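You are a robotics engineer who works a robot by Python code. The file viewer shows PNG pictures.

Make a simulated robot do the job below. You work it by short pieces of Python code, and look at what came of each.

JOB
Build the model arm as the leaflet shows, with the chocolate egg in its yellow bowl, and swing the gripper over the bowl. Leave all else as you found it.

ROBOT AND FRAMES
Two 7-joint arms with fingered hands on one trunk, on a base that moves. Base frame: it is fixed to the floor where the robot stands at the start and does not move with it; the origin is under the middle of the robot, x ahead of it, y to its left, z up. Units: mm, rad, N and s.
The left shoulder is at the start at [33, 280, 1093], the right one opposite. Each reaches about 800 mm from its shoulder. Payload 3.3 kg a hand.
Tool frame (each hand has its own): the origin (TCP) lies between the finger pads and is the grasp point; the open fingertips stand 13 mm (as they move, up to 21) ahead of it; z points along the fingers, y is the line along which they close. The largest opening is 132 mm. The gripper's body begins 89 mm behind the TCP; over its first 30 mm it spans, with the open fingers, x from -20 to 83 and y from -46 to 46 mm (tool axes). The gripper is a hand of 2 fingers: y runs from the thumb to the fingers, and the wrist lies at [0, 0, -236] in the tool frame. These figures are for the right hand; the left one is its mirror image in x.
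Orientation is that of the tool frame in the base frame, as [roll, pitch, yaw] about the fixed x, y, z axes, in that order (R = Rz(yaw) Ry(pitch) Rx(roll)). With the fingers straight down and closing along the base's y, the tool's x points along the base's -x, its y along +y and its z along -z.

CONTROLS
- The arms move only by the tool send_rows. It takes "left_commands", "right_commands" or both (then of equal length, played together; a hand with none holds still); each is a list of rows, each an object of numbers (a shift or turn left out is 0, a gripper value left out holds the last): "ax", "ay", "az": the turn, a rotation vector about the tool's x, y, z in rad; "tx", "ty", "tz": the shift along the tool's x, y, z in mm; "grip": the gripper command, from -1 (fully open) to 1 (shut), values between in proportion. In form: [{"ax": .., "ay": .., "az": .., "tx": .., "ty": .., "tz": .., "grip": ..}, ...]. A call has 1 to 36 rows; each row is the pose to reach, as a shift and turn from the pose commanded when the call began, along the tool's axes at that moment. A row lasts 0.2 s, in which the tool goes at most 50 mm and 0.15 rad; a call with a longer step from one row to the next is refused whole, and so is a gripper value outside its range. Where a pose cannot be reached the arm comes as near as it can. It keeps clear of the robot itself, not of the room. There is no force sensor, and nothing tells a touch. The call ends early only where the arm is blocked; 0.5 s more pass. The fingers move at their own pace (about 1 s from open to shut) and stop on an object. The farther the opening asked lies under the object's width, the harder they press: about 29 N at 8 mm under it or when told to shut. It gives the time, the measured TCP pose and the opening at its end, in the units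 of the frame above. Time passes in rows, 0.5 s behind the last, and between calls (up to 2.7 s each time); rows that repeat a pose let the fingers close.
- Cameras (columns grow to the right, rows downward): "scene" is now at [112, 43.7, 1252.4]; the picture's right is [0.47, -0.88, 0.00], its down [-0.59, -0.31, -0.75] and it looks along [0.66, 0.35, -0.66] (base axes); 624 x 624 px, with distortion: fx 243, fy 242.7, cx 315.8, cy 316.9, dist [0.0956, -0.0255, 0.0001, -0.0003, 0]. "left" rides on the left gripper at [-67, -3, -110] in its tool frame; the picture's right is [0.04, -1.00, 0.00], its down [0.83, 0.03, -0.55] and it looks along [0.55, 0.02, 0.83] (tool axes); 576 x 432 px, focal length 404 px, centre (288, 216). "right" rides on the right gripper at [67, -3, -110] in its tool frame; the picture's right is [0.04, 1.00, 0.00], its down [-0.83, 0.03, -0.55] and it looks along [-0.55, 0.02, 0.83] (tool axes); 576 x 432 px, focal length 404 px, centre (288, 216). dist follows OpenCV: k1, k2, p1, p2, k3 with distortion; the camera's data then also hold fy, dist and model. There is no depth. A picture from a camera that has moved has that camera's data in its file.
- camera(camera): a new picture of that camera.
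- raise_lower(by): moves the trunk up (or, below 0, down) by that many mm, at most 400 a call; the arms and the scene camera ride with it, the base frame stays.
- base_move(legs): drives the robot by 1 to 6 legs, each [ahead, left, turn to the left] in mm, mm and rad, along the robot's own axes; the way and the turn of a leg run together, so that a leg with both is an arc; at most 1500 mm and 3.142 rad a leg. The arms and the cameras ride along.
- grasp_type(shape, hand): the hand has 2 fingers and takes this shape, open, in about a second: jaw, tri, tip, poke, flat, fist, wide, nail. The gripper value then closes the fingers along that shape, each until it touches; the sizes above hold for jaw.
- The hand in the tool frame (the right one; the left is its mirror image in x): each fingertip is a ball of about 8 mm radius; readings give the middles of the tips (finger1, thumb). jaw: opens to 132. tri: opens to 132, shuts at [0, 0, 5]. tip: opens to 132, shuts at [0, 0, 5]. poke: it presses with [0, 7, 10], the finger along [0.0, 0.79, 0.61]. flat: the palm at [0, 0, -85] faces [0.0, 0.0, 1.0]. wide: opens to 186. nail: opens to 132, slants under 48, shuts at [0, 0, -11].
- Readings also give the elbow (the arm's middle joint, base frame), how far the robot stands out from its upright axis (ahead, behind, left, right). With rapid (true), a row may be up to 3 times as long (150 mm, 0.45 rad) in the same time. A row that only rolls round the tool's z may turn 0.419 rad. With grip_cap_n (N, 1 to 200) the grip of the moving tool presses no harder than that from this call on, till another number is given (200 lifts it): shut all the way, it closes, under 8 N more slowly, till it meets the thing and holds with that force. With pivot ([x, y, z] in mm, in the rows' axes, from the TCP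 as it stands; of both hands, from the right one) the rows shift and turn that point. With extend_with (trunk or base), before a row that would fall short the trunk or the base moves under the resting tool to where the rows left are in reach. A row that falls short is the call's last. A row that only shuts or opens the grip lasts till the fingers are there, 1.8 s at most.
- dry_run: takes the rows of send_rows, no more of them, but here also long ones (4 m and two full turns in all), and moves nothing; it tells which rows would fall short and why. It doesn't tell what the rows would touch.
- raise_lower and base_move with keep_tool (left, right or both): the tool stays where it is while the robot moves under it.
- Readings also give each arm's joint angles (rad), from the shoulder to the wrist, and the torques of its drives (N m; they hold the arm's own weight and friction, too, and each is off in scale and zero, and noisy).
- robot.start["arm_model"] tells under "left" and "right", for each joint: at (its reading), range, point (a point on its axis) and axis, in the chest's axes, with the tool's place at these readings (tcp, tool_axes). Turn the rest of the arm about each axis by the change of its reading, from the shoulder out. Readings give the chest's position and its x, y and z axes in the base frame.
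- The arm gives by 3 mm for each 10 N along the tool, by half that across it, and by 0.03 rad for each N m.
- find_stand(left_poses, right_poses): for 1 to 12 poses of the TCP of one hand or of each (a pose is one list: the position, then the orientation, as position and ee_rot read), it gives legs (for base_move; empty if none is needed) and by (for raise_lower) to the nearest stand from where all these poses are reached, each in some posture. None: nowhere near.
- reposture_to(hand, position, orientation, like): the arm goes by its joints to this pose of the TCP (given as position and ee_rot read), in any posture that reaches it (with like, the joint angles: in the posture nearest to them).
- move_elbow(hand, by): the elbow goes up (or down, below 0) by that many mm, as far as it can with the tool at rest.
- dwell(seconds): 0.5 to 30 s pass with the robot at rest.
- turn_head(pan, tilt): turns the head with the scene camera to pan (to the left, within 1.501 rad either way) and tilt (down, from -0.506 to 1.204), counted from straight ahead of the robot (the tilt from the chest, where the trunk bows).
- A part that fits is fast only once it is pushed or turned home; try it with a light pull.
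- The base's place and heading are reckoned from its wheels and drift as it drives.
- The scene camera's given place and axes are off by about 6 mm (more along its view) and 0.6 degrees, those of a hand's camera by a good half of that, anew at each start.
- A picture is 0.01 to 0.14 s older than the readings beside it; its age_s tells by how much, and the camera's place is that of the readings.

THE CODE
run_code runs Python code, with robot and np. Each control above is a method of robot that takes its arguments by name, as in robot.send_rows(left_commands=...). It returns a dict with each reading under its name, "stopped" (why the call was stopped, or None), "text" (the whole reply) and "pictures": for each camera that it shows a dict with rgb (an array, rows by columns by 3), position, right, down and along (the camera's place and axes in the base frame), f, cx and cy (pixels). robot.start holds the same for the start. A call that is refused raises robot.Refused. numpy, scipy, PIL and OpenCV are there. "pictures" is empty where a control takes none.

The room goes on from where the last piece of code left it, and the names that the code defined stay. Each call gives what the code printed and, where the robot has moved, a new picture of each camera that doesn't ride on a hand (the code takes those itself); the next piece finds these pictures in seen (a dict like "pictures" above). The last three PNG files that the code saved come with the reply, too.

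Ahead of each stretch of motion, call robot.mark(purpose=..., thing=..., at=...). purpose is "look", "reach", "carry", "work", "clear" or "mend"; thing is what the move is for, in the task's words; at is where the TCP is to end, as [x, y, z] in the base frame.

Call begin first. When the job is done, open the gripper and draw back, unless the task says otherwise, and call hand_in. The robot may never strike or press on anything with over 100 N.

Request:
begin()

```text
The code runs in /workdir/runs/start0.
t: 0.0
left_position: [286.1, 388.2, 996.7]
left_ee_rot: [3.14, 0.0, -3.141]
left_opening: 131.9
left_shape: jaw
left_fingertips: [[-1.0, 74.3, 4.2], [-0.8, -75.1, 5.2]]
left_joint angles: [-0.007, 2.424, 0.382, 2.157, -1.173, 0.808, -2.176]
left_joint torques: [6.0, 5.76, 3.59, -3.21, -0.01, 0.06, -0.02]
left_elbow: [75.5, 465.5, 1316.4]
right_position: [283.5, -7.6, 872.8]
right_ee_rot: [-3.141, -0.002, -3.141]
right_opening: 131.8
right_shape: jaw
right_fingertips: [[0.3, 73.9, 4.6], [-0.1, -74.8, 4.5]]
right_joint angles: [1.979, -0.136, -1.555, 1.792, -1.461, 0.325, 1.951]
right_joint torques: [9.15, 1.74, 5.65, -1.48, 0.05, 0.01, -0.06]
right_elbow: [301.4, -216.7, 1188.8]
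trunk travel left (down, up): [-375.0, 386.0]
robot x, y, heading: [-2.7, 1.1, 0.006]
stands out: [378.0, 280.0, 541.0, 337.0]
chest position: [16.2, 1.9, 1092.8]
chest axes: [[0.9978, -0.0001, -0.0665], [0.0, 1.0, -0.0018], [0.0665, 0.0018, 0.9978]]
head pan, tilt: [0.487, 0.721]
at 0 s; pictures: scene
```

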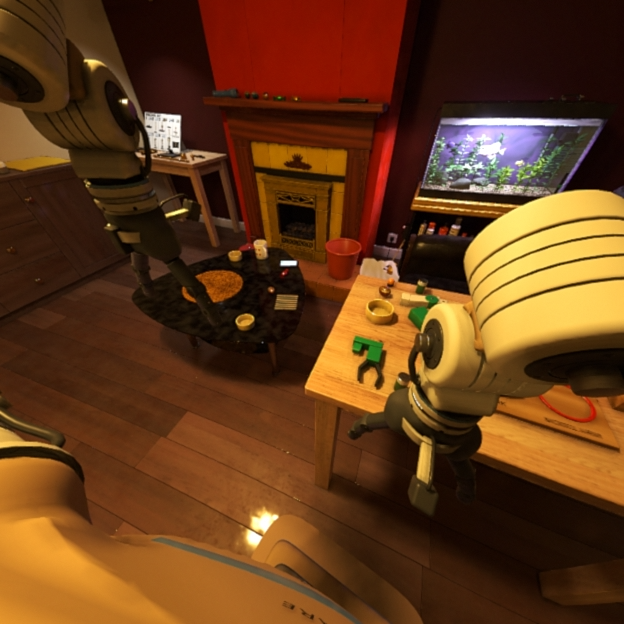

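```python
import numpy as np, cv2
from PIL import Image
print(robot.start.keys())
print(robot.start['arm_model'])
def save(p,name,scale=1,crop=None):
    im=p['rgb'] if isinstance(p,dict) else p
    if crop: im=im[crop[1]:crop[3],crop[0]:crop[2]]
    if scale!=1: im=cv2.resize(im,None,fx=scale,fy=scale,interpolation=cv2.INTER_CUBIC)
    Image.fromarray(im).save(name)
r=robot.camera(camera='scene'); s0=r['pictures']['scene']
print({k:v for k,v in s0.items() if k!='rgb'})
save(s0,'s.png',4,(300,220,624,480))
r=robot.camera(camera='right'); save(r['pictures']['right'],'r.png',1.5)
r=robot.camera(camera='left'); save(r['pictures']['left'],'l.png',1.5)
```

```text
dict_keys(['stopped', 'text', 't', 'left_position', 'left_ee_rot', 'left_opening', 'left_shape', 'left_fingertips', 'left_joint angles', 'left_joint torques', 'left_elbow', 'right_position', 'right_ee_rot', 'right_opening', 'right_shape', 'right_fingertips', 'right_joint angles', 'right_joint torques', 'right_elbow', 'trunk travel left (down, up)', 'robot x, y, heading', 'stands out', 'chest position', 'chest axes', 'head pan, tilt', 'pictures', 'arm_model'])
{'left': {'at': [-0.00646, 2.42444, 0.38223, 2.15723, -1.17234, 0.80896, -2.1766], 'range': [[-1.15192, 2.96706], [-0.40143, 2.56563], [-2.56563, 2.56563], [0.03491, 2.51327], [-1.46608, 1.46608], [-2.00713, 2.00713], [-3.00197, 3.00197]], 'point': [[16.6, 212.2, 1.2], [16.6, 278.2, 1.3], [16.8, 335.5, 67.2], [43.6, 461.2, 227.9], [211.1, 354.0, 206.6], [256.5, 383.3, 160.9], [260.3, 383.5, 106.0]], 'axis': [[0.0001, -1.0, -0.0018], [1.0, 0.0001, -0.0034], [-0.0025, -0.6559, -0.7549], [0.3707, 0.7005, -0.6098], [-0.516, -0.3906, -0.7623], [-0.5679, 0.8223, -0.0369], [-0.0693, -0.0031, 0.9976]], 'slides': [False, False, False, False, False, False, False], 'tcp':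 [272.9, 384.1, -74.9], 'tool_axes': [[-0.9976, 0.0005, -0.0693], [0.0003, 1.0, 0.0032], [0.0693, 0.0031, -0.9976]]}, 'right': {'at': [1.97955, -0.13666, -1.55439, 1.79298, -1.46102, 0.32393, 1.95058], 'range': [[-1.15192, 2.96706], [-0.40143, 2.56563], [-2.56563, 2.56563], [0.03491, 2.51327], [-1.46608, 1.46608], [-2.00713, 2.00713], [-3.00197, 3.00197]], 'point': [[16.6, -216.2, 0.4], [16.6, -282.2, 0.3], [95.9, -270.4, 34.9], [277.3, -214.7, 114.7], [236.5, -19.3, 100.9], [262.0, -10.8, 35.4], [265.8, -10.7, -19.5]], 'axis': [[0.0001, -1.0, -0.0018], [0.4003, 0.0017, -0.9164], [0.9078, 0.1356, 0.3968], [-0.3982, -0.0179, 0.9171], [0.8566, 0.3505, 0.3787], [-0.3699, 0.9288, -0.0229], [0.0685, 0.0027, -0.9976]], 'slides': [False, False, False, False, False, False, False], 'tcp': [278.2, -10.2, -200.4], 'tool_axes': [[-0.9977, 0.0001, -0.0685], [-0.0001, 1.0, 0.0027], [0.0685, 0.0027, -0.9976]]}}
{'position': array([ 112. ,   43.7, 1252.4]), 'right': array([ 4.686e-01, -8.834e-01,  2.000e-04]), 'down': array([-0.5859, -0.3109, -0.7483]), 'along': array([ 0.6611,  0.3506, -0.6633]), 'f': 243.0, 'cx': 315.8, 'cy': 316.9, 'fy': 242.7, 'dist': array([ 0.0956, -0.0255,  0.0001, -0.0003,  0.    ]), 'model': 'radial', 'age_s': 0.033}
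at 0 s; pictures: s.png, r.png, l.png
```

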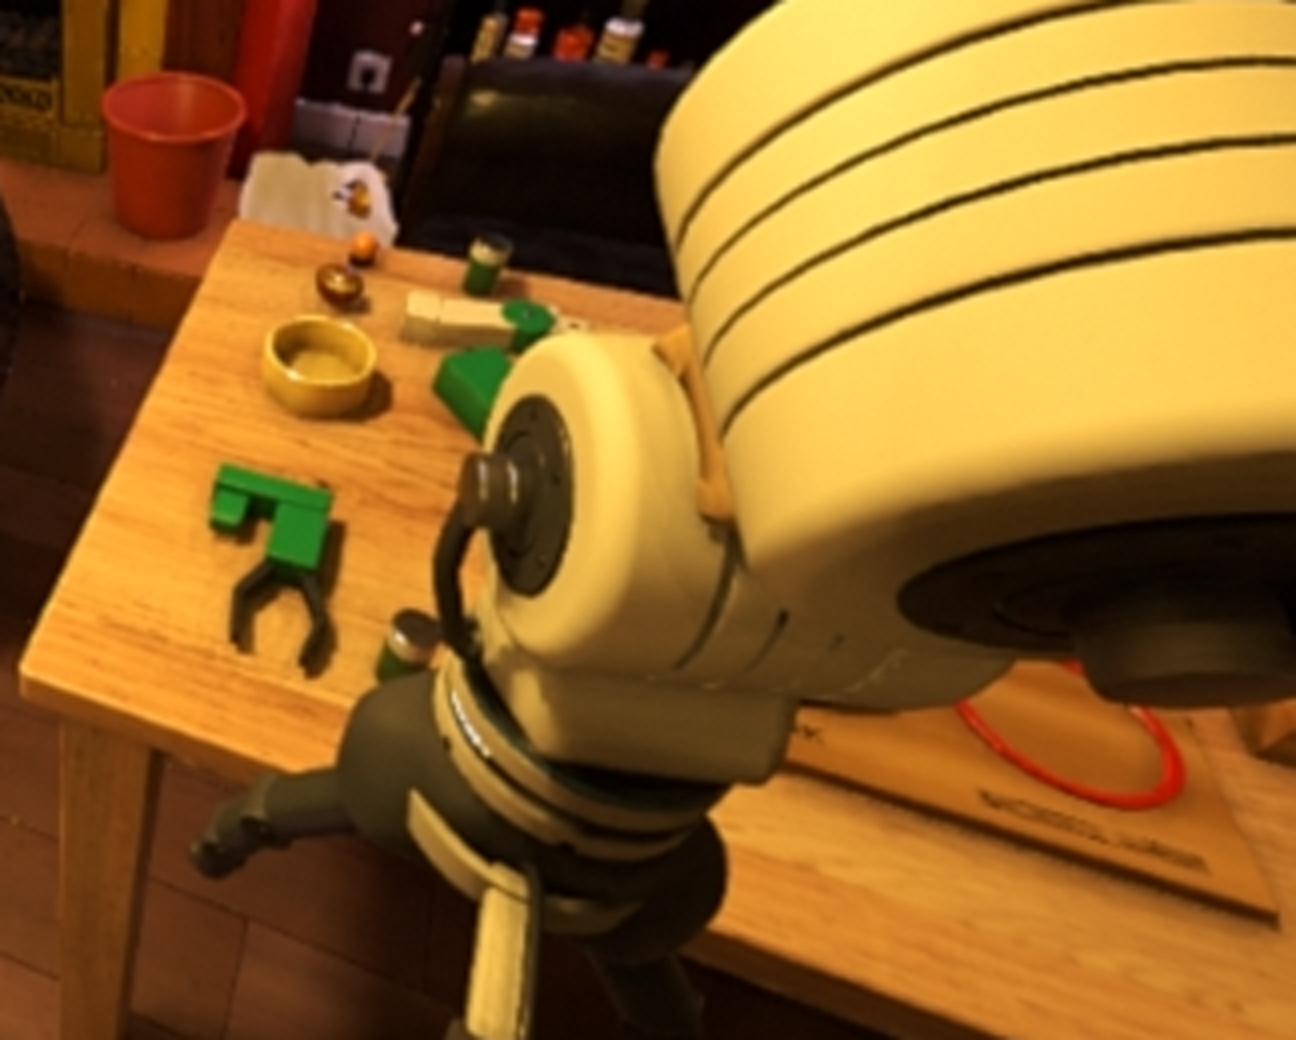

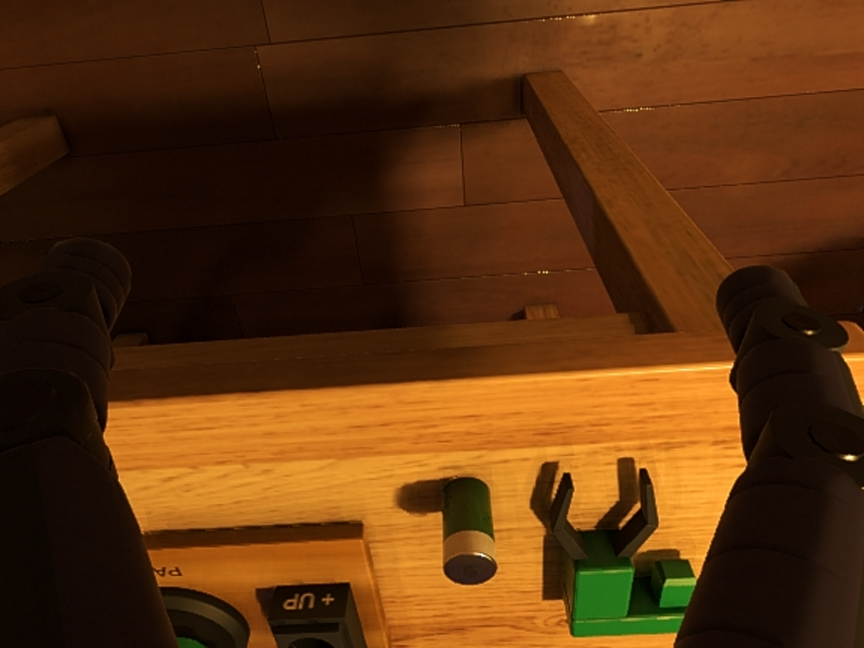

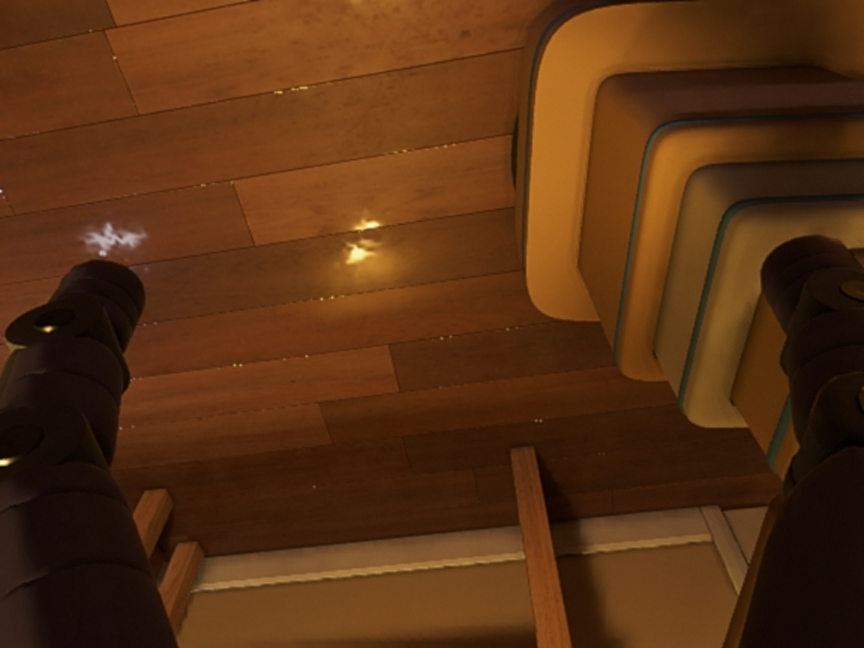

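```python
save(s0,'a.png',8,(120,90,250,200))
save(s0,'b.png',6,(130,220,330,370))
save(s0,'c.png',2)
```

```text
at 0 s; pictures: a.png, b.png, c.png
```

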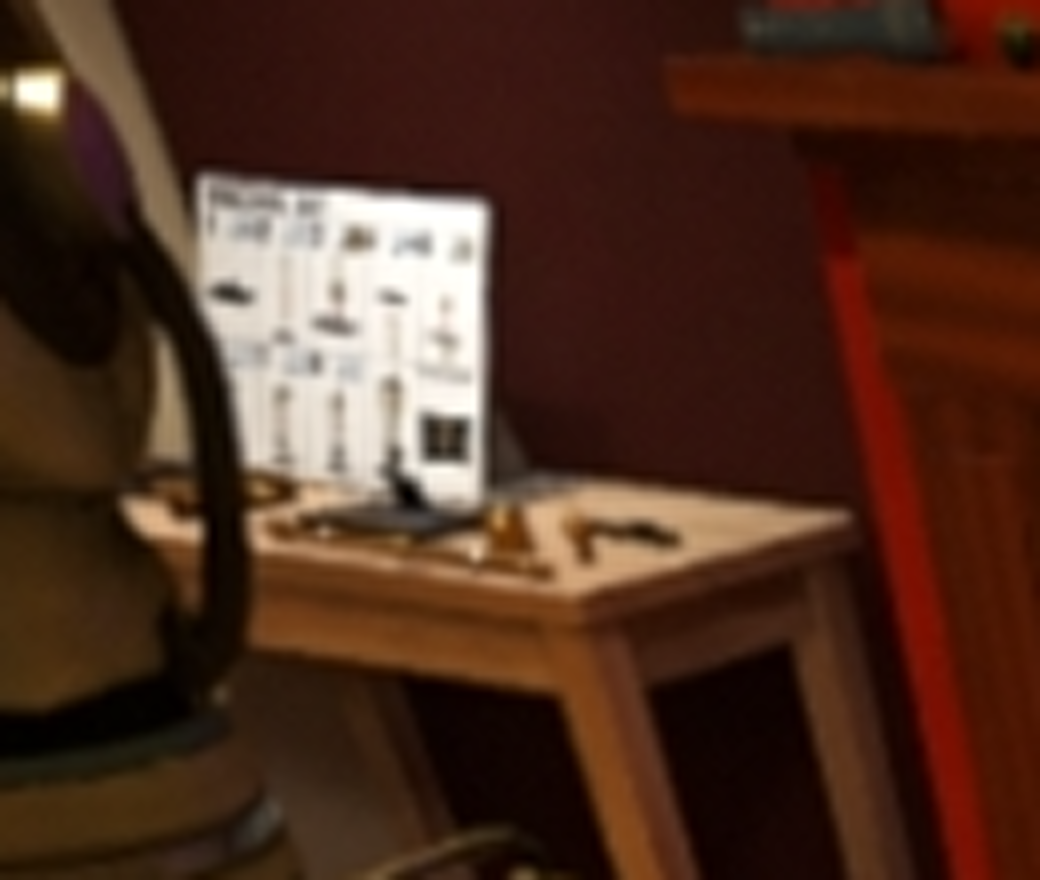

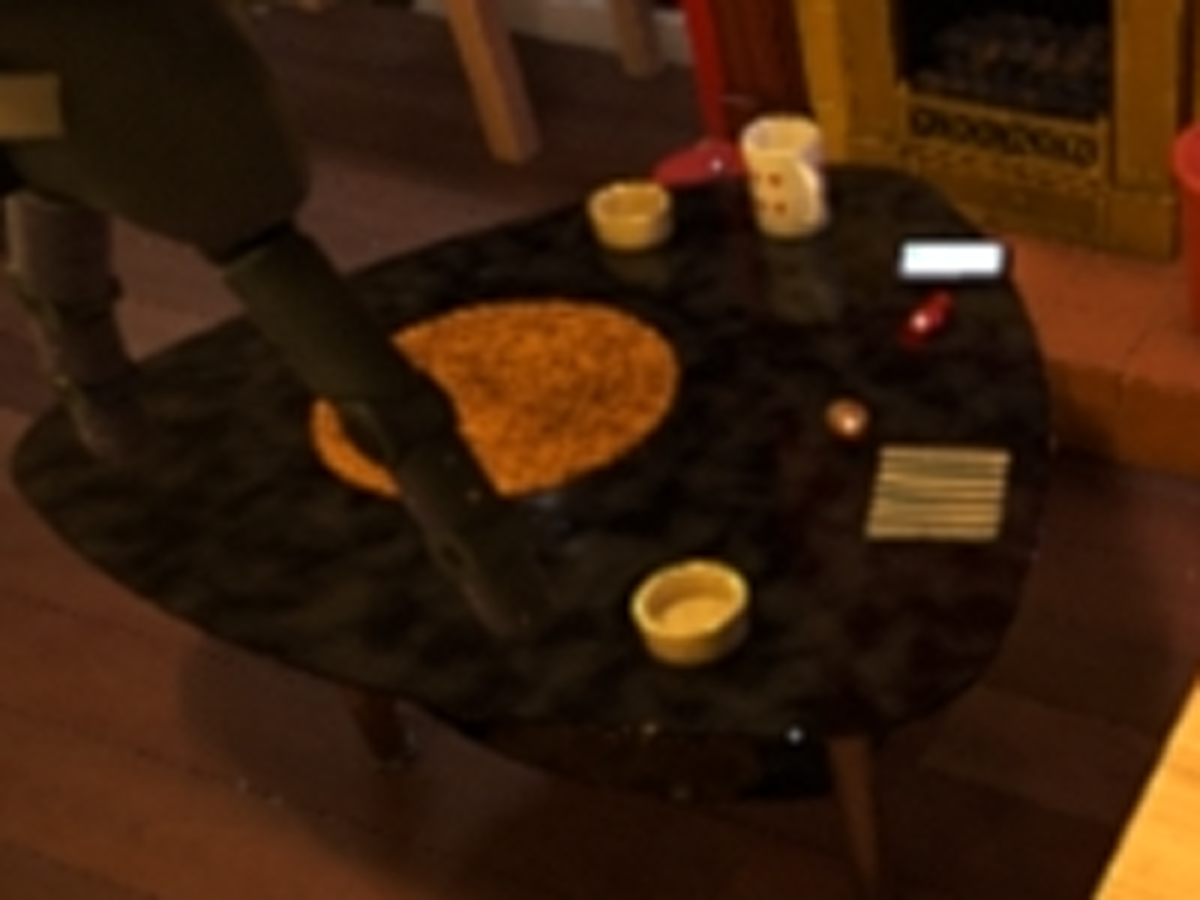

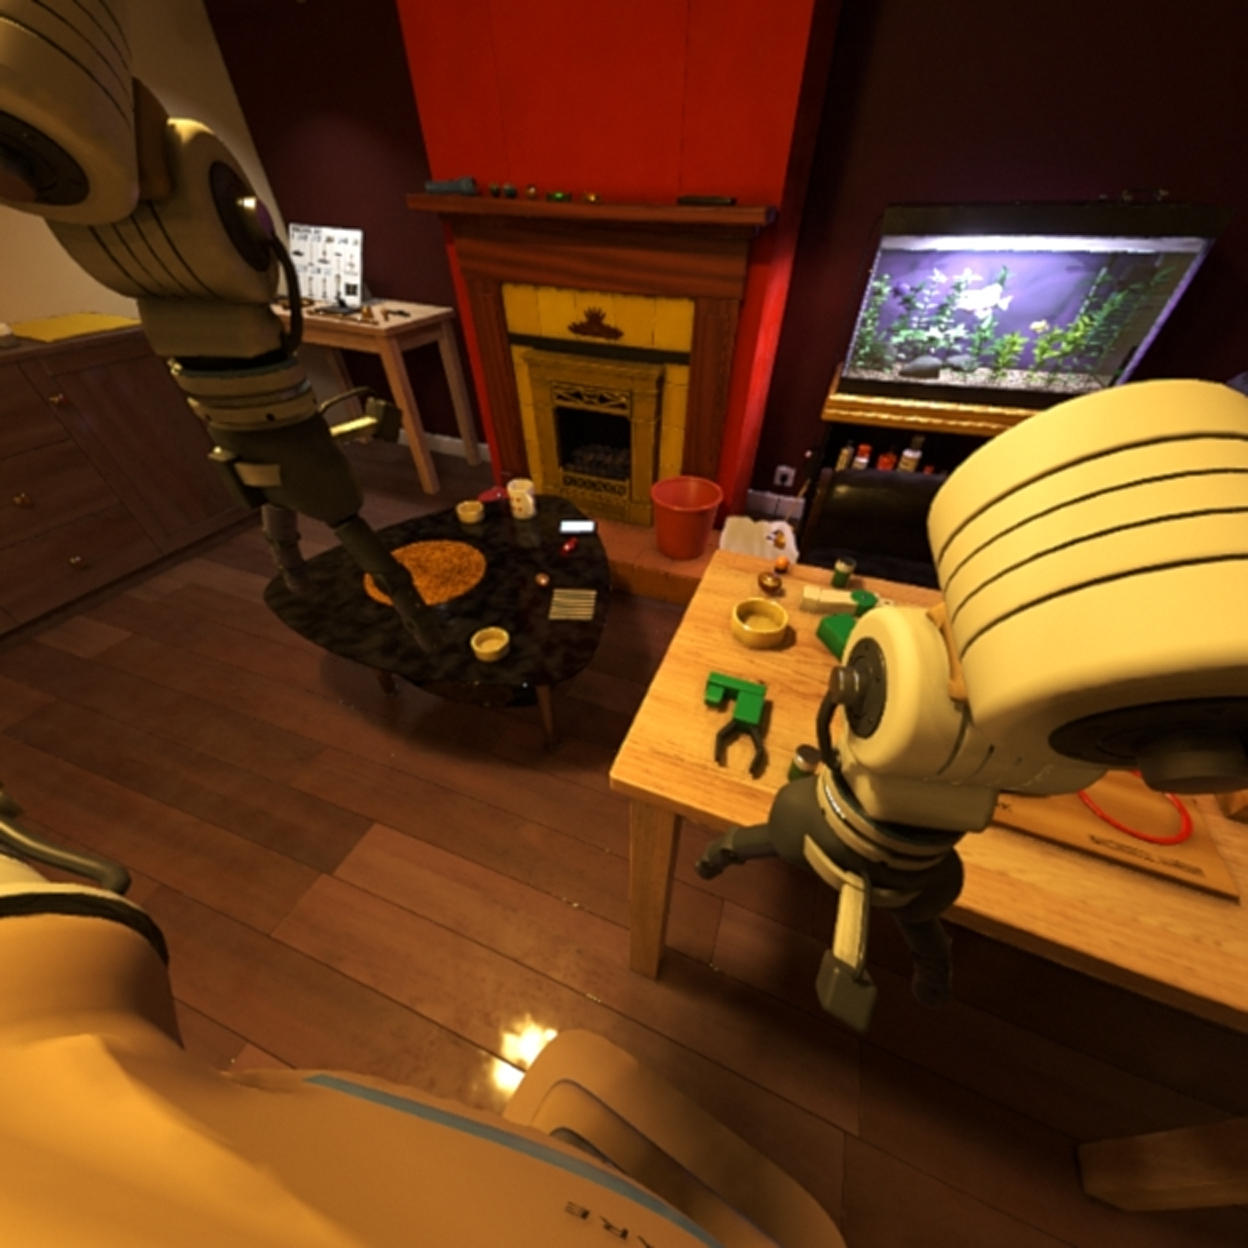

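```python
from scipy.spatial.transform import Rotation as Rot
np.set_printoptions(precision=1,suppress=True,linewidth=150)
def ray(p,u,v):
    if 'dist' in p and p['dist'] is not None:
        K=np.array([[p['f'],0,p['cx']],[0,p.get('fy',p['f']),p['cy']],[0,0,1]])
        x,y=cv2.undistortPointsIter(np.array([[[u,v]]],float),K,np.array(p['dist'],float),None,None,(3,100,1e-9))[0,0]
    else:
        x,y=(u-p['cx'])/p['f'],(v-p['cy'])/p['f']
    d=np.array(p['right'])*x+np.array(p['down'])*y+np.array(p['along'])
    return np.array(p['position'],float),d/np.linalg.norm(d)
def onz(p,u,v,z):
    o,d=ray(p,u,v); return o+d*(z-o[2])/d[2]
def proj(p,X):
    X=np.atleast_2d(np.array(X,float))-p['position']
    c=np.stack([X@p['right'],X@p['down'],X@p['along']],1)
    x,y=c[:,0]/c[:,2],c[:,1]/c[:,2]
    if 'dist' in p and p['dist'] is not None:
        k1,k2,p1,p2,k3=p['dist']; r2=x*x+y*y; k=1+k1*r2+k2*r2*r2+k3*r2**3
        x,y=x*k+2*p1*x*y+p2*(r2+2*x*x), y*k+p1*(r2+2*y*y)+2*p2*x*y
    return np.stack([x*p['f']+p['cx'],y*p.get('fy',p['f'])+p['cy']],1).squeeze()
def tri(*obs):
    A=np.zeros((3,3));b=np.zeros(3);rs=[]
    for p,u,v in obs:
        o,d=ray(p,u,v);M=np.eye(3)-np.outer(d,d);A+=M;b+=M@o;rs.append((o,M))
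    X=np.linalg.solve(A,b)
    return X,[round(float(np.linalg.norm(M@(X-o))),1) for o,M in rs]
r0=robot.camera(camera='right')['pictures']['right']
print({k:v for k,v in r0.items() if k!='rgb'})
print('leg foot',onz(s0,329,488,0), onz(r0,562/1.5,72/1.5,0))
# gripper tips of model
print(tri((s0,300+240/4,220+640/4),(r0,644/1.5,470/1.5)))
print(tri((s0,300+312/4,220+667/4),(r0,567/1.5,475/1.5)))
print(tri((s0,300+412/4,220+630/4),(r0,470/1.5,567/1.5)))
for z in (700,720,750):
  print(z,[onz(s0,u,v,z) for u,v in [(305.5,387),(359,275.5),(623,503),(618,449),(380,311)]])
```

```text
{'position': array([216.9,  -9.7, 985.1]), 'right': array([-0.,  1.,  0.]), 'down': array([0.8, 0. , 0.6]), 'along': array([ 0.6,  0. , -0.8]), 'f': 403.6, 'cx': 288.0, 'cy': 216.0, 'age_s': 0.049}
leg foot [420.1 143.5   0. ] [398.6 197.2   0. ]
(array([446.4, 107.3, 769. ]), [1.5, 1.5])
(array([444.5,  66. , 775.5]), [1.6, 1.6])
(array([472.5,  21.5, 806.8]), [2.6, 2.6])
700 [array([410. , 231.6, 700. ]), array([980.7, 298.3, 700. ]), array([ 480.1, -371.5,  700. ]), array([ 593.3, -391. ,  700. ]), array([795.5, 151.7, 700. ])]
720 [array([399.2, 224.8, 720. ]), array([949.2, 289. , 720. ]), array([ 466.8, -356.4,  720. ]), array([ 575.9, -375.2,  720. ]), array([770.8, 147.8, 720. ])]
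750 [array([383. , 214.6, 750. ]), array([902. , 275.2, 750. ]), array([ 446.8, -333.9,  750. ]), array([ 549.7, -351.6,  750. ]), array([733.6, 142. , 750. ])]
at 0 s; pictures: none, as the robot has not moved
```

```python
robot.mark(purpose='look',thing='model arm kit and leaflet',at=[283.5,-7.6,872.8])
r=robot.turn_head(pan=-0.25,tilt=0.72)
print(r['text'])
```

```text
t: 1.5
left_position: [286.3, 388.1, 996.5]
left_ee_rot: [-3.141, -0.002, -3.141]
left_opening: 131.9
left_shape: jaw
left_fingertips: [[-1.0, 74.3, 4.2], [-0.8, -75.1, 5.2]]
left_joint angles: [-0.009, 2.424, 0.382, 2.155, -1.171, 0.81, -2.178]
left_joint torques: [5.89, 5.3, 4.06, -3.22, -0.01, 0.06, -0.05]
left_elbow: [74.5, 463.4, 1316.3]
right_position: [283.4, -7.8, 872.5]
right_ee_rot: [-3.141, -0.002, -3.141]
right_opening: 131.8
right_shape: jaw
right_fingertips: [[0.3, 73.9, 4.6], [-0.1, -74.8, 4.5]]
right_joint angles: [1.979, -0.138, -1.555, 1.792, -1.461, 0.325, 1.95]
right_joint torques: [9.12, 2.06, 5.61, -1.34, 0.1, 0.03, -0.08]
right_elbow: [300.5, -213.3, 1189.7]
trunk travel left (down, up): [-375.0, 386.0]
robot x, y, heading: [-2.7, 1.1, 0.006]
stands out: [379.0, 280.0, 541.0, 337.0]
chest position: [16.2, 1.9, 1092.8]
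chest axes: [[0.9978, -0.0001, -0.0665], [0.0, 1.0, -0.0018], [0.0665, 0.0018, 0.9978]]
head pan, tilt: [-0.25, 0.721]
at 1 s; pictures: scene
```

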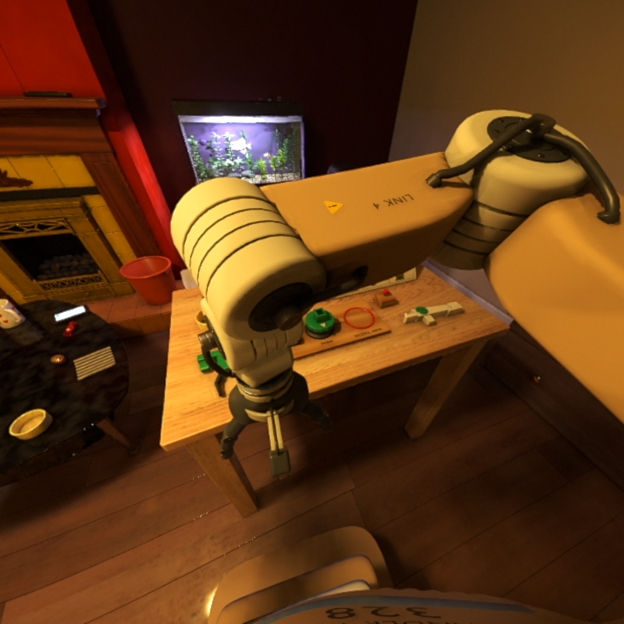

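```python
s1=seen['scene']
for n,(u,v) in dict(FL=(161,443),FR=(511,324),BL=(173,291),turret=(320,322),ring=(359,318),button=(385,294),link=(435,312),leafR=(416,279),leafL=(340,297)).items():
    print(n,onz(s1,u,v,755))
print('floor',[onz(s1,u,v,0) for u,v in [(410,438),(245,515),(500,390),(620,470)]])
save(s1,'a.png',5,(270,240,530,400))
```

```text
FL [387.5 212.  755. ]
FR [ 498.  -695.3  755. ]
BL [911.2 277.3 755. ]
turret [ 638.8 -166.1  755. ]
ring [ 627.1 -286.9  755. ]
button [ 721.6 -419.3  755. ]
link [ 596.4 -524.1  755. ]
leafR [ 778.9 -569.8  755. ]
leafL [ 743.5 -264.7  755. ]
floor [array([ 513.9, -597.5,   -0. ]), array([417.6, 188.7,   0. ]), array([  637.9, -1222.2,     0. ]), array([  198.6, -1403.2,     0. ])]
at 1 s; pictures: a.png
```

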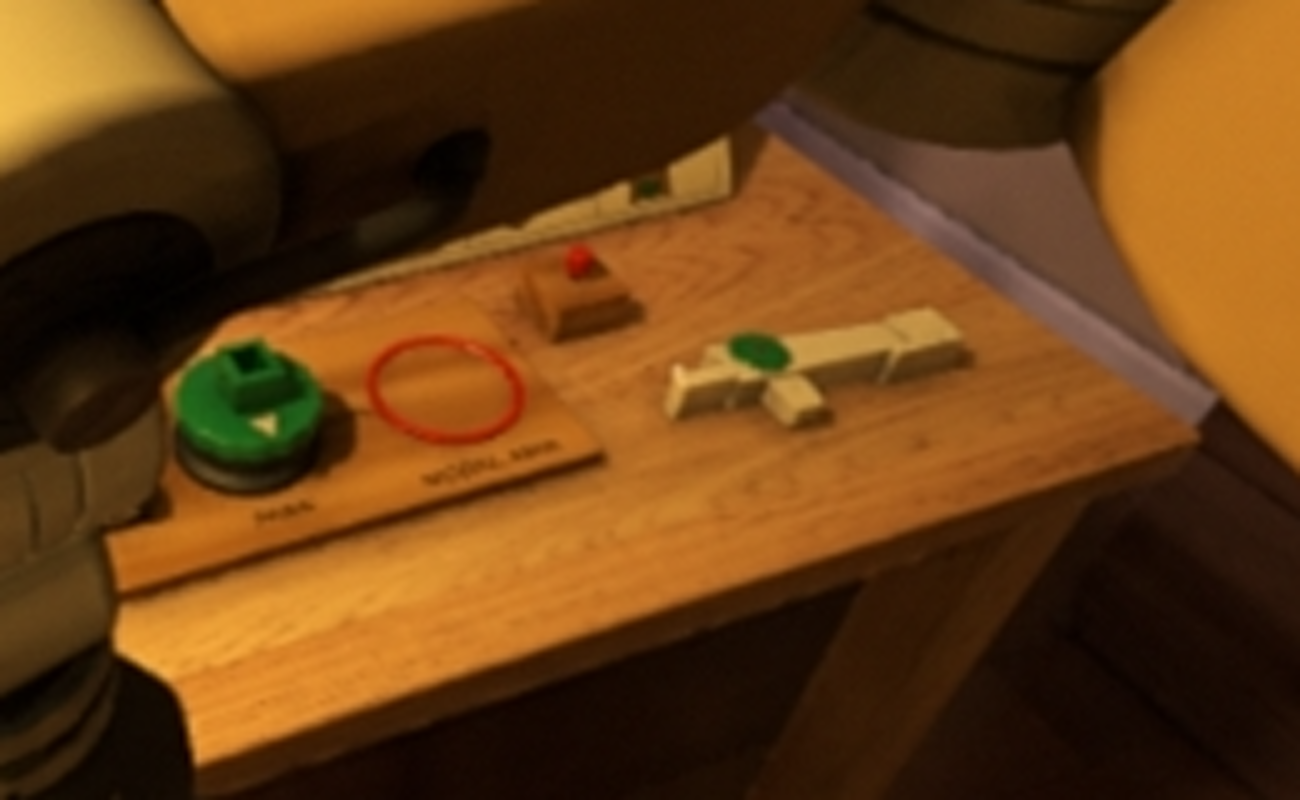

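```python
from scipy.spatial.transform import Slerp
last={'r':r}
def upd(r):
    last['r']=r; return r
def Rm(rpy): return Rot.from_euler('xyz',rpy).as_matrix()
def rpy(R): return Rot.from_matrix(R).as_euler('xyz')
def pose(h):
    r=last['r']; return np.array(r[h+'_position'],float),Rm(r[h+'_ee_rot'])
def Rz(a): return Rot.from_euler('z',a).as_matrix()
def Ry(a): return Rot.from_euler('y',a).as_matrix()
def Rx(a): return Rot.from_euler('x',a).as_matrix()
DOWN=np.diag([-1.,1,-1])
def g_of(mm): return float(np.clip(1-2*mm/132,-1,1))
def path(p0,R0,wps,v=42,w=0.13,ease=True,blend=25):
    """wps: list of (p,R); returns list of (p,R,frac) along a corner-rounded, eased path"""
    P=[np.array(p0,float)]+[np.array(a[0],float) for a in wps]; Rs=[R0]+[a[1] for a in wps]
    dP=[];dQ=[]
    for i in range(len(P)-1):
        ang=Rot.from_matrix(Rs[i].T@Rs[i+1]).magnitude()
        L=max(np.linalg.norm(P[i+1]-P[i])/v,ang/w,1e-3); n=max(2,int(L*20))
        sl=Slerp([0,1],Rot.from_matrix([Rs[i],Rs[i+1]]))
        for t in np.linspace(0,1,n,endpoint=False):
            dP.append(P[i]+(P[i+1]-P[i])*t); dQ.append(sl(t).as_matrix())
    dP.append(P[-1]);dQ.append(Rs[-1]); dP=np.array(dP);dQ=np.array(dQ)
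    if len(wps)>1 and blend>0:
        k=int(20*blend/v); sm=dP.copy(); N=len(dP)
        for i in range(N):
            kk=min(k,i,N-1-i); sm[i]=dP[i-kk:i+kk+1].mean(0)
        dP=sm
    N=len(dP); T=(N-1)/20
    n=int(np.ceil(T+(1 if ease and T>1 else 0)))
    n=max(n,1)
    sp=np.ones(n)
    if ease and n>2: sp[0]=sp[-1]=0.5
    s=np.cumsum(sp)/sp.sum()
    out=[]
    for f in s:
        x=f*(N-1); i=min(int(x),N-2); t=x-i
        out.append((dP[i]*(1-t)+dP[i+1]*t, Slerp([0,1],Rot.from_matrix([dQ[i],dQ[i+1]]))(t).as_matrix(), f))
    return out
def mkrows(p0,R0,pts,grip=None):
    rows=[]
    for i,a in enumerate(pts):
        t=R0.T@(a[0]-p0); rv=Rot.from_matrix(R0.T@a[1]).as_rotvec()
        d=dict(tx=float(t[0]),ty=float(t[1]),tz=float(t[2]),ax=float(rv[0]),ay=float(rv[1]),az=float(rv[2]))
        if grip is not None: d['grip']=float(grip)
        rows.append(d)
    return rows
def brief(r,hs=('left','right')):
    print('t',r['t'],'stopped',r['stopped'],'base',r['robot x, y, heading'],'chest',r['chest position'])
    for h in hs: print(h,r[h+'_position'],r[h+'_ee_rot'],'open',r[h+'_opening'],'q',r[h+'_joint angles'],'elbow',r[h+'_elbow'])
def go(h,wps,grip=None,v=42,w=0.13,dry=False,blend=25,**kw):
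    p0,R0=pose(h); rows=mkrows(p0,R0,path(p0,R0,wps,v,w,blend=blend),grip)
    if dry:
        r=robot.dry_run(**{h+'_commands':rows}); print(len(rows),r['text']); return r
    r=upd(robot.send_rows(**{h+'_commands':rows},**kw)); brief(r,(h,)); return r
go('right',[([290,-400,980],DOWN)],dry=True)
robot.mark(purpose='look',thing='leaflet and kit parts',at=[290,-400,980])
r=go('right',[([290,-400,980],DOWN)])
print(r['stands out'])
```

```text
11 every row is in reach
right fingertips at the last pose, as now bent (base frame): [[289.0, -326.0, 976.0], [289.0, -474.0, 976.0]]
t 4.7 stopped None base [-2.7, 1.1, 0.006] chest [15.5, -0.1, 1091.7]
right [289.3, -399.1, 980.5] [3.141, -0.002, -3.141] open 131.8 q [2.955, 0.934, -2.473, 2.138, -1.484, 0.695, 0.897] elbow [100.1, -504.0, 1267.1]
[378.0, 280.0, 538.0, 579.0]
at 5 s; pictures: scene
```

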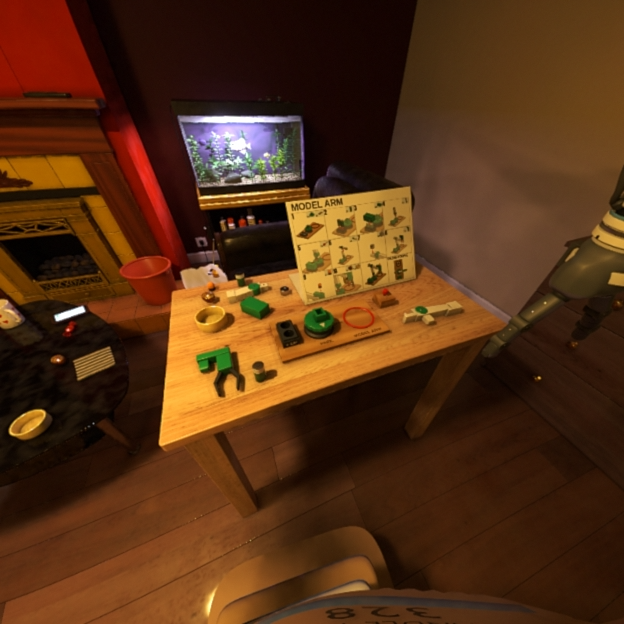

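```python
def avg(cam,n=8):
    ps=[robot.camera(camera=cam)['pictures'][cam] for _ in range(n)]
    p=dict(ps[0]); p['rgb']=np.mean([q['rgb'].astype(float) for q in ps],0).round().astype(np.uint8); return p
s2=avg('scene')
save(s2,'a.png',9,(280,180,425,310))
save(s2,'b.png',8,(170,265,330,405))
save(s2,'c.png',6,(265,265,485,375))
```

```text
at 5 s; pictures: a.png, b.png, c.png
```

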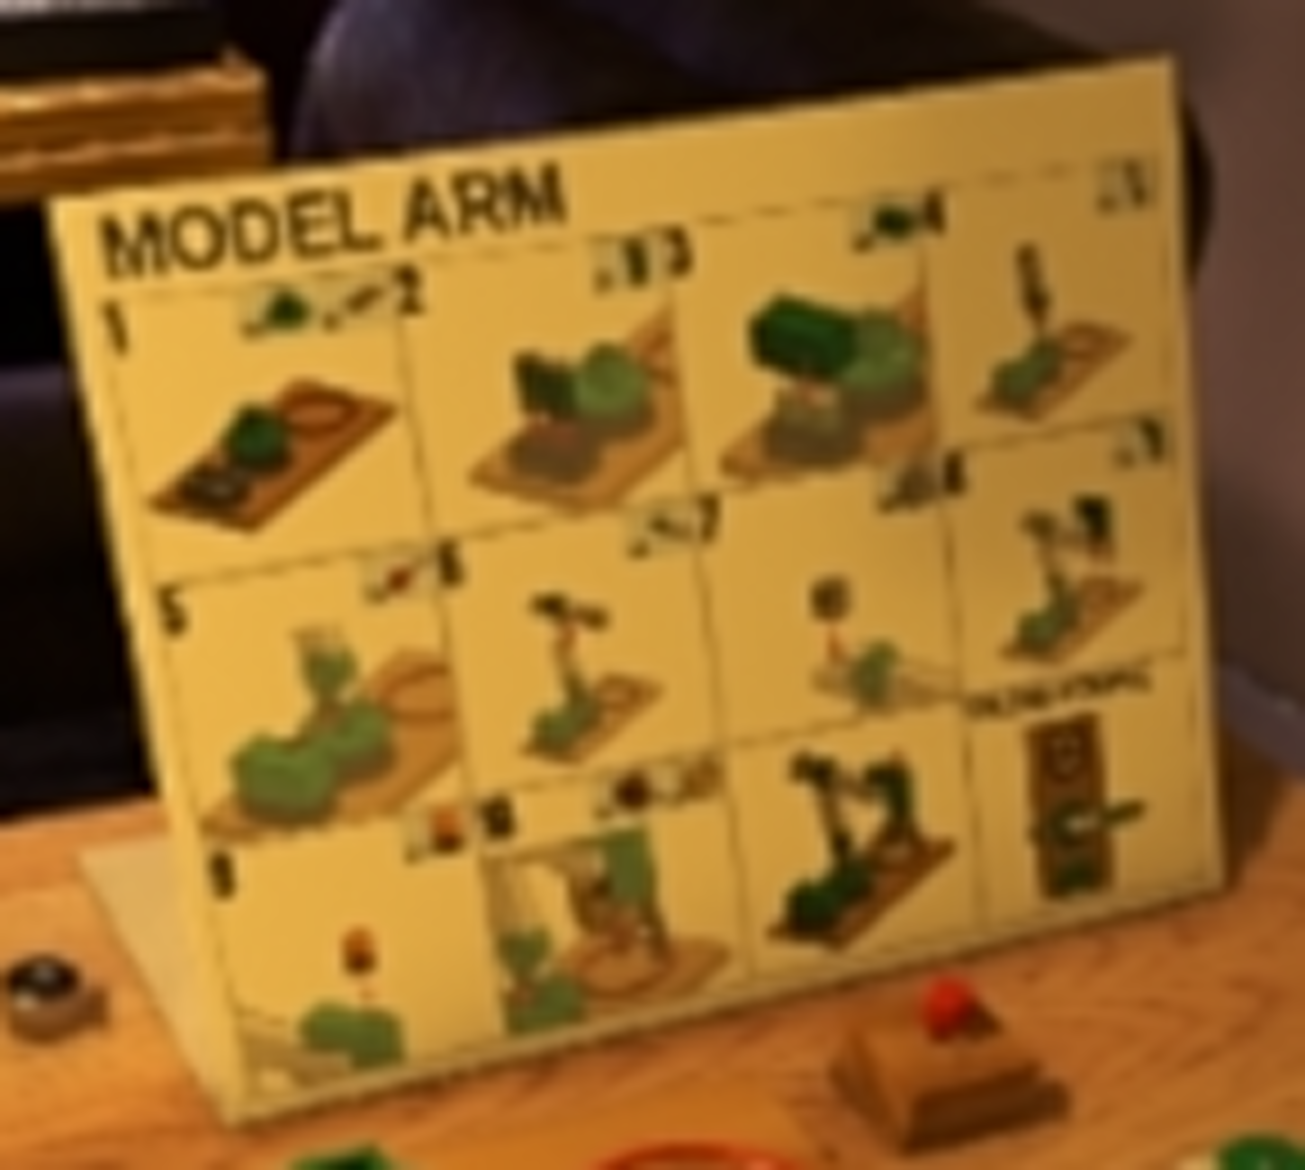

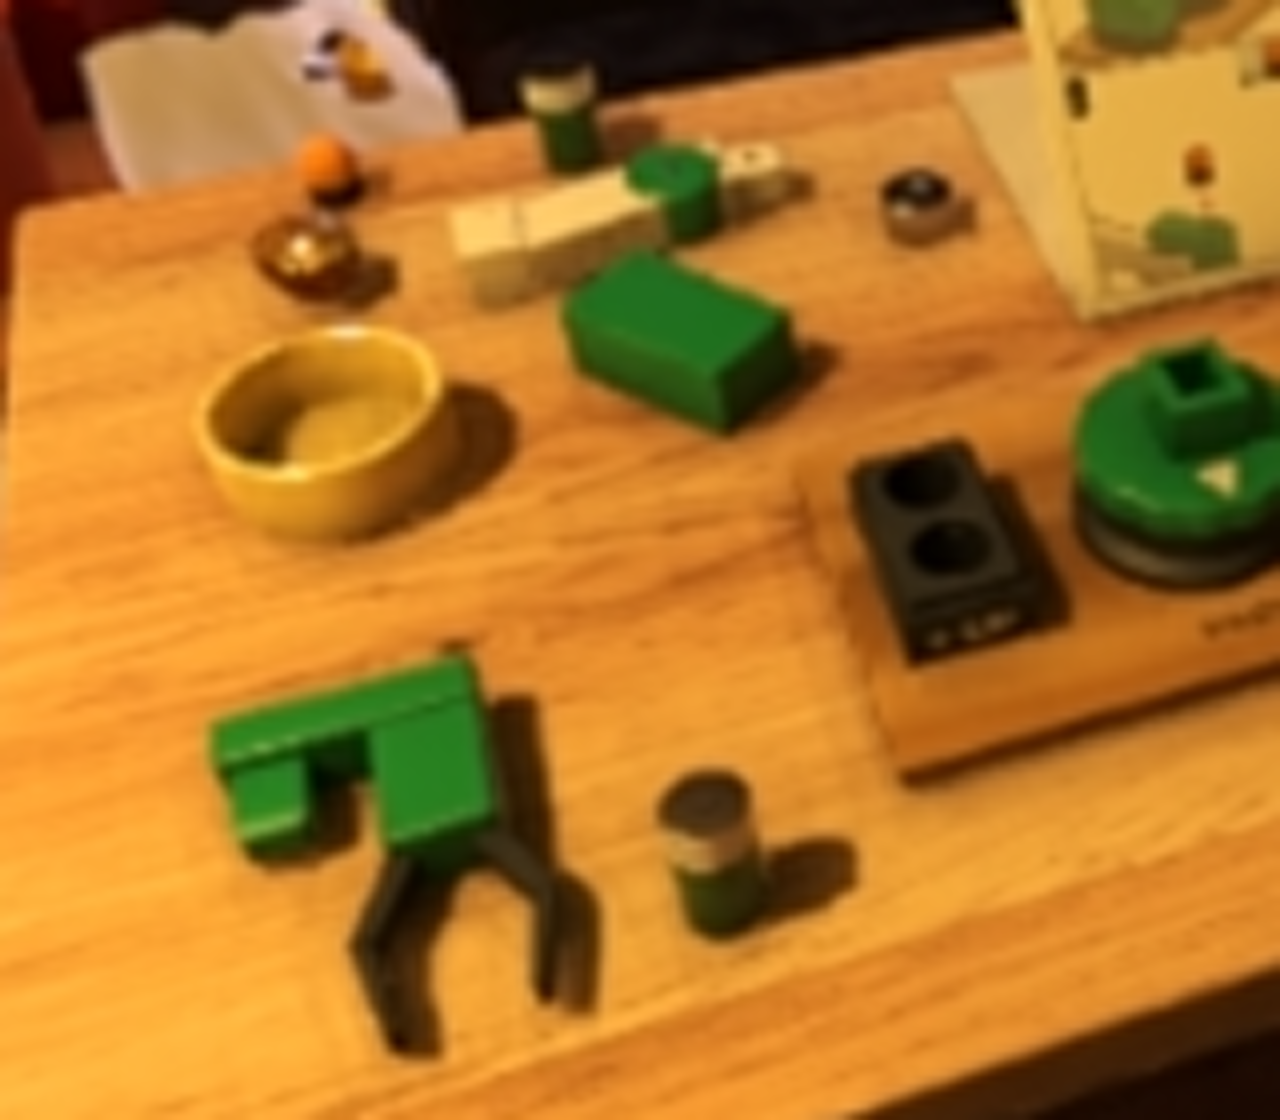

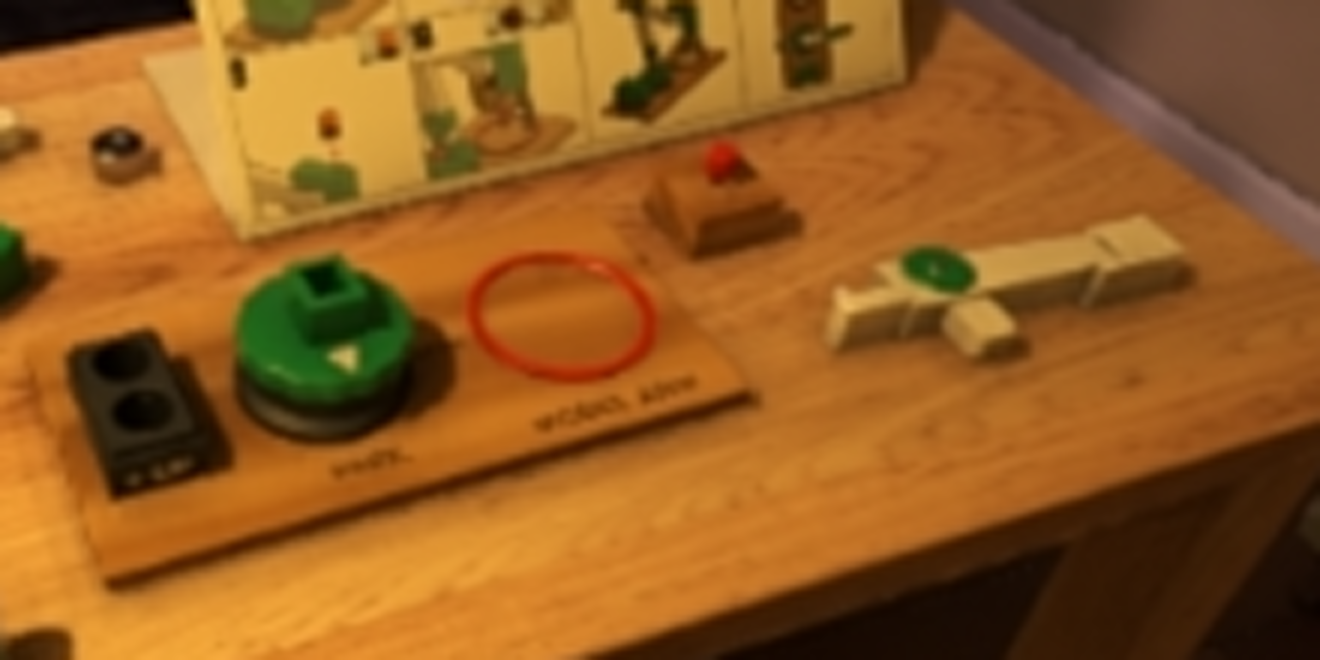

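```python
ZT=755
def B(x,y): return (170+x/8,265+y/8)
def C(x,y): return (265+x/6,265+y/6)
for n,(uv,h) in dict(bowl=(B(322,400),40),egg=(B(305,258),15),beacon=(B(330,175),12),bat2=(B(560,75),50),bat1=(B(705,800),50),mast=(B(600,195),25),cover=(B(680,310),30),nut=(B(917,190),18),grip=(B(430,770),25),hold1=(B(950,547),35),hold2=(B(920,480),35),sock=(B(1190,372),65),ring=(C(562,317),10),pin=(C(722,160),40),fore=(C(1020,260),22)).items():
    print(n,onz(s2,*uv,ZT+h))
a=onz(s2,305,305,ZT);b=onz(s2,416,279,ZT);print(a,b,np.linalg.norm(a-b))
# top corners
from scipy.optimize import least_squares
ex=(b-a)/np.linalg.norm(b-a); nb=np.array([-ex[1],ex[0],0])
f=lambda x: np.r_[proj(s2,a+nb*x[0]+[0,0,x[1]])-[285.3,202],proj(s2,b+nb*x[0]+[0,0,x[1]])-[410,186]]
o=least_squares(f,[50,250]);print(o.x,o.fun,nb)
print('base front',[onz(s2,350,527,z) for z in (200,300,400)])
```

```text
bowl [700.1 135.9 795. ]
egg [825.  156.4 770. ]
beacon [888.8 151.3 767. ]
bat2 [884.1  49.3 805. ]
bat1 [481.7  19.1 805. ]
mast [827.5  40.  780. ]
cover [735.   13.1 785. ]
nut [809.9 -88.7 773. ]
grip [534.3  99.4 780. ]
hold1 [578.2 -65.1 790. ]
hold2 [612.8 -60.5 790. ]
sock [ 611.4 -156.1  820. ]
ring [ 616.2 -281.7  765. ]
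pin [ 682.2 -394.3  795. ]
fore [ 588.2 -511.7  777. ]
[ 728.5 -141.2  755. ] [ 776.1 -569.4  755. ] 430.8091393654198
[153.7 268.7] [-0.2 -0.   0.1  0.1] [1.  0.1 0. ]
base front [array([ 255.3, -170.9,  200. ]), array([ 242.3, -156.7,  300. ]), array([ 229.3, -142.6,  400. ])]
at 5 s; pictures: none, as the robot has not moved
```

```python
TH=0.122
def Rt(yaw=0,tilt=0,roll=0):
    # fingers down, tilted forward by tilt, yaw relative to the table
    return Rz(TH+yaw)@Ry(-tilt)@Rx(roll)@DOWN
def P6(p,R): return [float(x) for x in p]+[float(x) for x in rpy(R)]
for t in (0,0.3,0.6):
  for nm,p in dict(beacon=[889,151,775],bat2=[884,49,795],mast=[827,40,770],nut=[810,-89,770]).items():
    for yaw in (0,np.pi):
      R=Rt(0,t)@Rz(yaw)
      r=robot.find_stand(left_poses=[P6(p,R)]); print(t,nm,round(yaw,1),r['text'].replace('\n',' | ')[:150])
```

```text
0 beacon 0 legs: [[300.0, -150.0, 0.0], [0.0, 0.0, -0.524]] | by: -100.0
0 beacon 3.1 legs: [[300.0, -150.0, 0.0], [0.0, 0.0, -0.524]] | by: -100.0
0 bat2 0 legs: [[300.0, -150.0, 0.0], [0.0, 0.0, -0.524]] | by: -100.0
0 bat2 3.1 legs: [[300.0, -150.0, 0.0], [0.0, 0.0, -0.524]] | by: -100.0
0 mast 0 legs: [[225.0, -150.0, 0.0], [0.0, 0.0, -0.524]] | by: 0.0
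0 mast 3.1 legs: [[225.0, -150.0, 0.0], [0.0, 0.0, -0.524]] | by: 0.0
0 nut 0 legs: [[225.0, -225.0, 0.0], [0.0, 0.0, -0.524]] | by: 0.0
0 nut 3.1 legs: [[225.0, -225.0, 0.0], [0.0, 0.0, -0.524]] | by: 0.0
0.3 beacon 0 legs: [[225.0, -150.0, 0.0], [0.0, 0.0, -0.524]] | by: 0.0
0.3 beacon 3.1 legs: [[225.0, -150.0, 0.0], [0.0, 0.0, -0.524]] | by: 0.0
0.3 bat2 0 legs: [[225.0, -150.0, 0.0], [0.0, 0.0, -0.524]] | by: 0.0
0.3 bat2 3.1 legs: [[225.0, -150.0, 0.0], [0.0, 0.0, -0.524]] | by: 0.0
0.3 mast 0 legs: [[225.0, -150.0, 0.0], [0.0, 0.0, -0.262]] | by: 0.0
0.3 mast 3.1 legs: [[225.0, -150.0, 0.0], [0.0, 0.0, -0.262]] | by: 0.0
0.3 nut 0 legs: [[225.0, -225.0, 0.0], [0.0, 0.0, -0.262]] | by: 0.0
0.3 nut 3.1 legs: [[225.0, -225.0, 0.0], [0.0, 0.0, -0.262]] | by: 0.0
0.6 beacon 0 legs: [[225.0, -150.0, 0.0], [0.0, 0.0, -0.262]] | by: 0.0
0.6 beacon 3.1 legs: [[225.0, -150.0, 0.0], [0.0, 0.0, -0.262]] | by: 0.0
0.6 bat2 0 legs: [[225.0, -150.0, 0.0], [0.0, 0.0, -0.262]] | by: 0.0
0.6 bat2 3.1 legs: [[225.0, -150.0, 0.0], [0.0, 0.0, -0.262]] | by: 0.0
0.6 mast 0 legs: [[225.0, -150.0, 0.0]] | by: -100.0
0.6 mast 3.1 legs: [[225.0, -150.0, 0.0]] | by: -100.0
0.6 nut 0 legs: [[225.0, -225.0, 0.0]] | by: -100.0
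0.6 nut 3.1 legs: [[225.0, -225.0, 0.0]] | by: -100.0
at 5 s; pictures: scene
```

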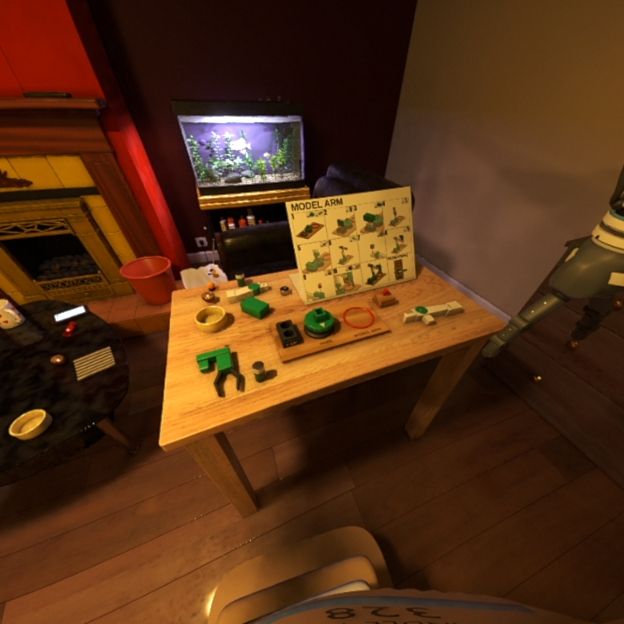

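```python
print(onz(s2,537,378,0),onz(s0,305,300,420),onz(s0,290,335,420),onz(s0,260,345,420))
robot.mark(purpose='look',thing='leaflet',at=[480,-590,980])
r=upd(robot.base_move(legs=[[140,-235,0.116]])); brief(r); print(r['stands out'])
```

```text
[  656.9 -1480.9     0. ] [1039.5  604.1  420. ] [769.3 531.2 420. ] [652.7 617.3 420. ]
t 7.0 stopped None base [153.1, -229.5, 0.117] chest [170.2, -229.0, 1092.5]
left [395.5, 186.3, 998.0] [-3.142, -0.001, -3.026] open 131.9 q [-0.009, 2.426, 0.38, 2.15, -1.173, 0.812, -2.183] elbow [178.3, 238.4, 1319.6]
right [487.5, -594.6, 979.6] [-3.141, -0.003, -3.025] open 131.8 q [2.953, 0.932, -2.473, 2.138, -1.484, 0.695, 0.895] elbow [310.0, -720.4, 1268.0]
[379.0, 285.0, 537.0, 580.0]
at 7 s; pictures: scene
```

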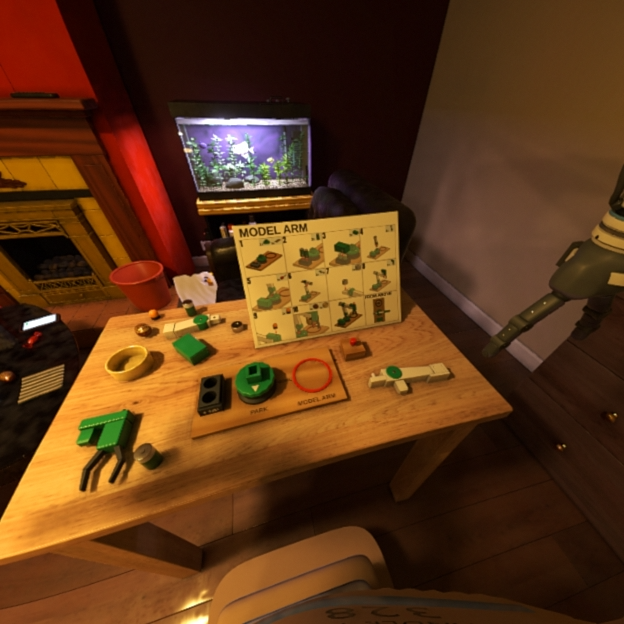

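```python
s3=avg('scene')
save(s3,'a.png',7,(225,205,410,355))
save(s3,'b.png',6,(70,285,270,500))
save(s3,'c.png',5,(185,325,465,445))
print(tri((s2,305,305),(s3,253,348)),tri((s2,416,279),(s3,403,321)),tri((s2,283,362),(s3,192.5,437)),tri((s2,173,291),(s3,108,317)))
R=Rt(0,0.46); cam=np.array([520,-381,1069.]); p=cam-R@np.array([67,-3,-110]); print(p)
go('right',[(p,R)],dry=True)
```

```text
(array([ 709.1, -136.1,  773.6]), [2.4, 2.4]) (array([ 778.8, -571. ,  753.5]), [0.6, 0.6]) (array([510.3, -36.5, 764. ]), [1.5, 1.5]) (array([883.5, 265.6, 774.5]), [2.0, 2.0])
[ 627.7 -364.8 1000.2]
8 every row is in reach
right fingertips at the last pose, as now bent (base frame): [[620.0, -290.0, 996.0], [638.0, -437.0, 996.0]]
at 7 s; pictures: scene, a.png, b.png, c.png
```

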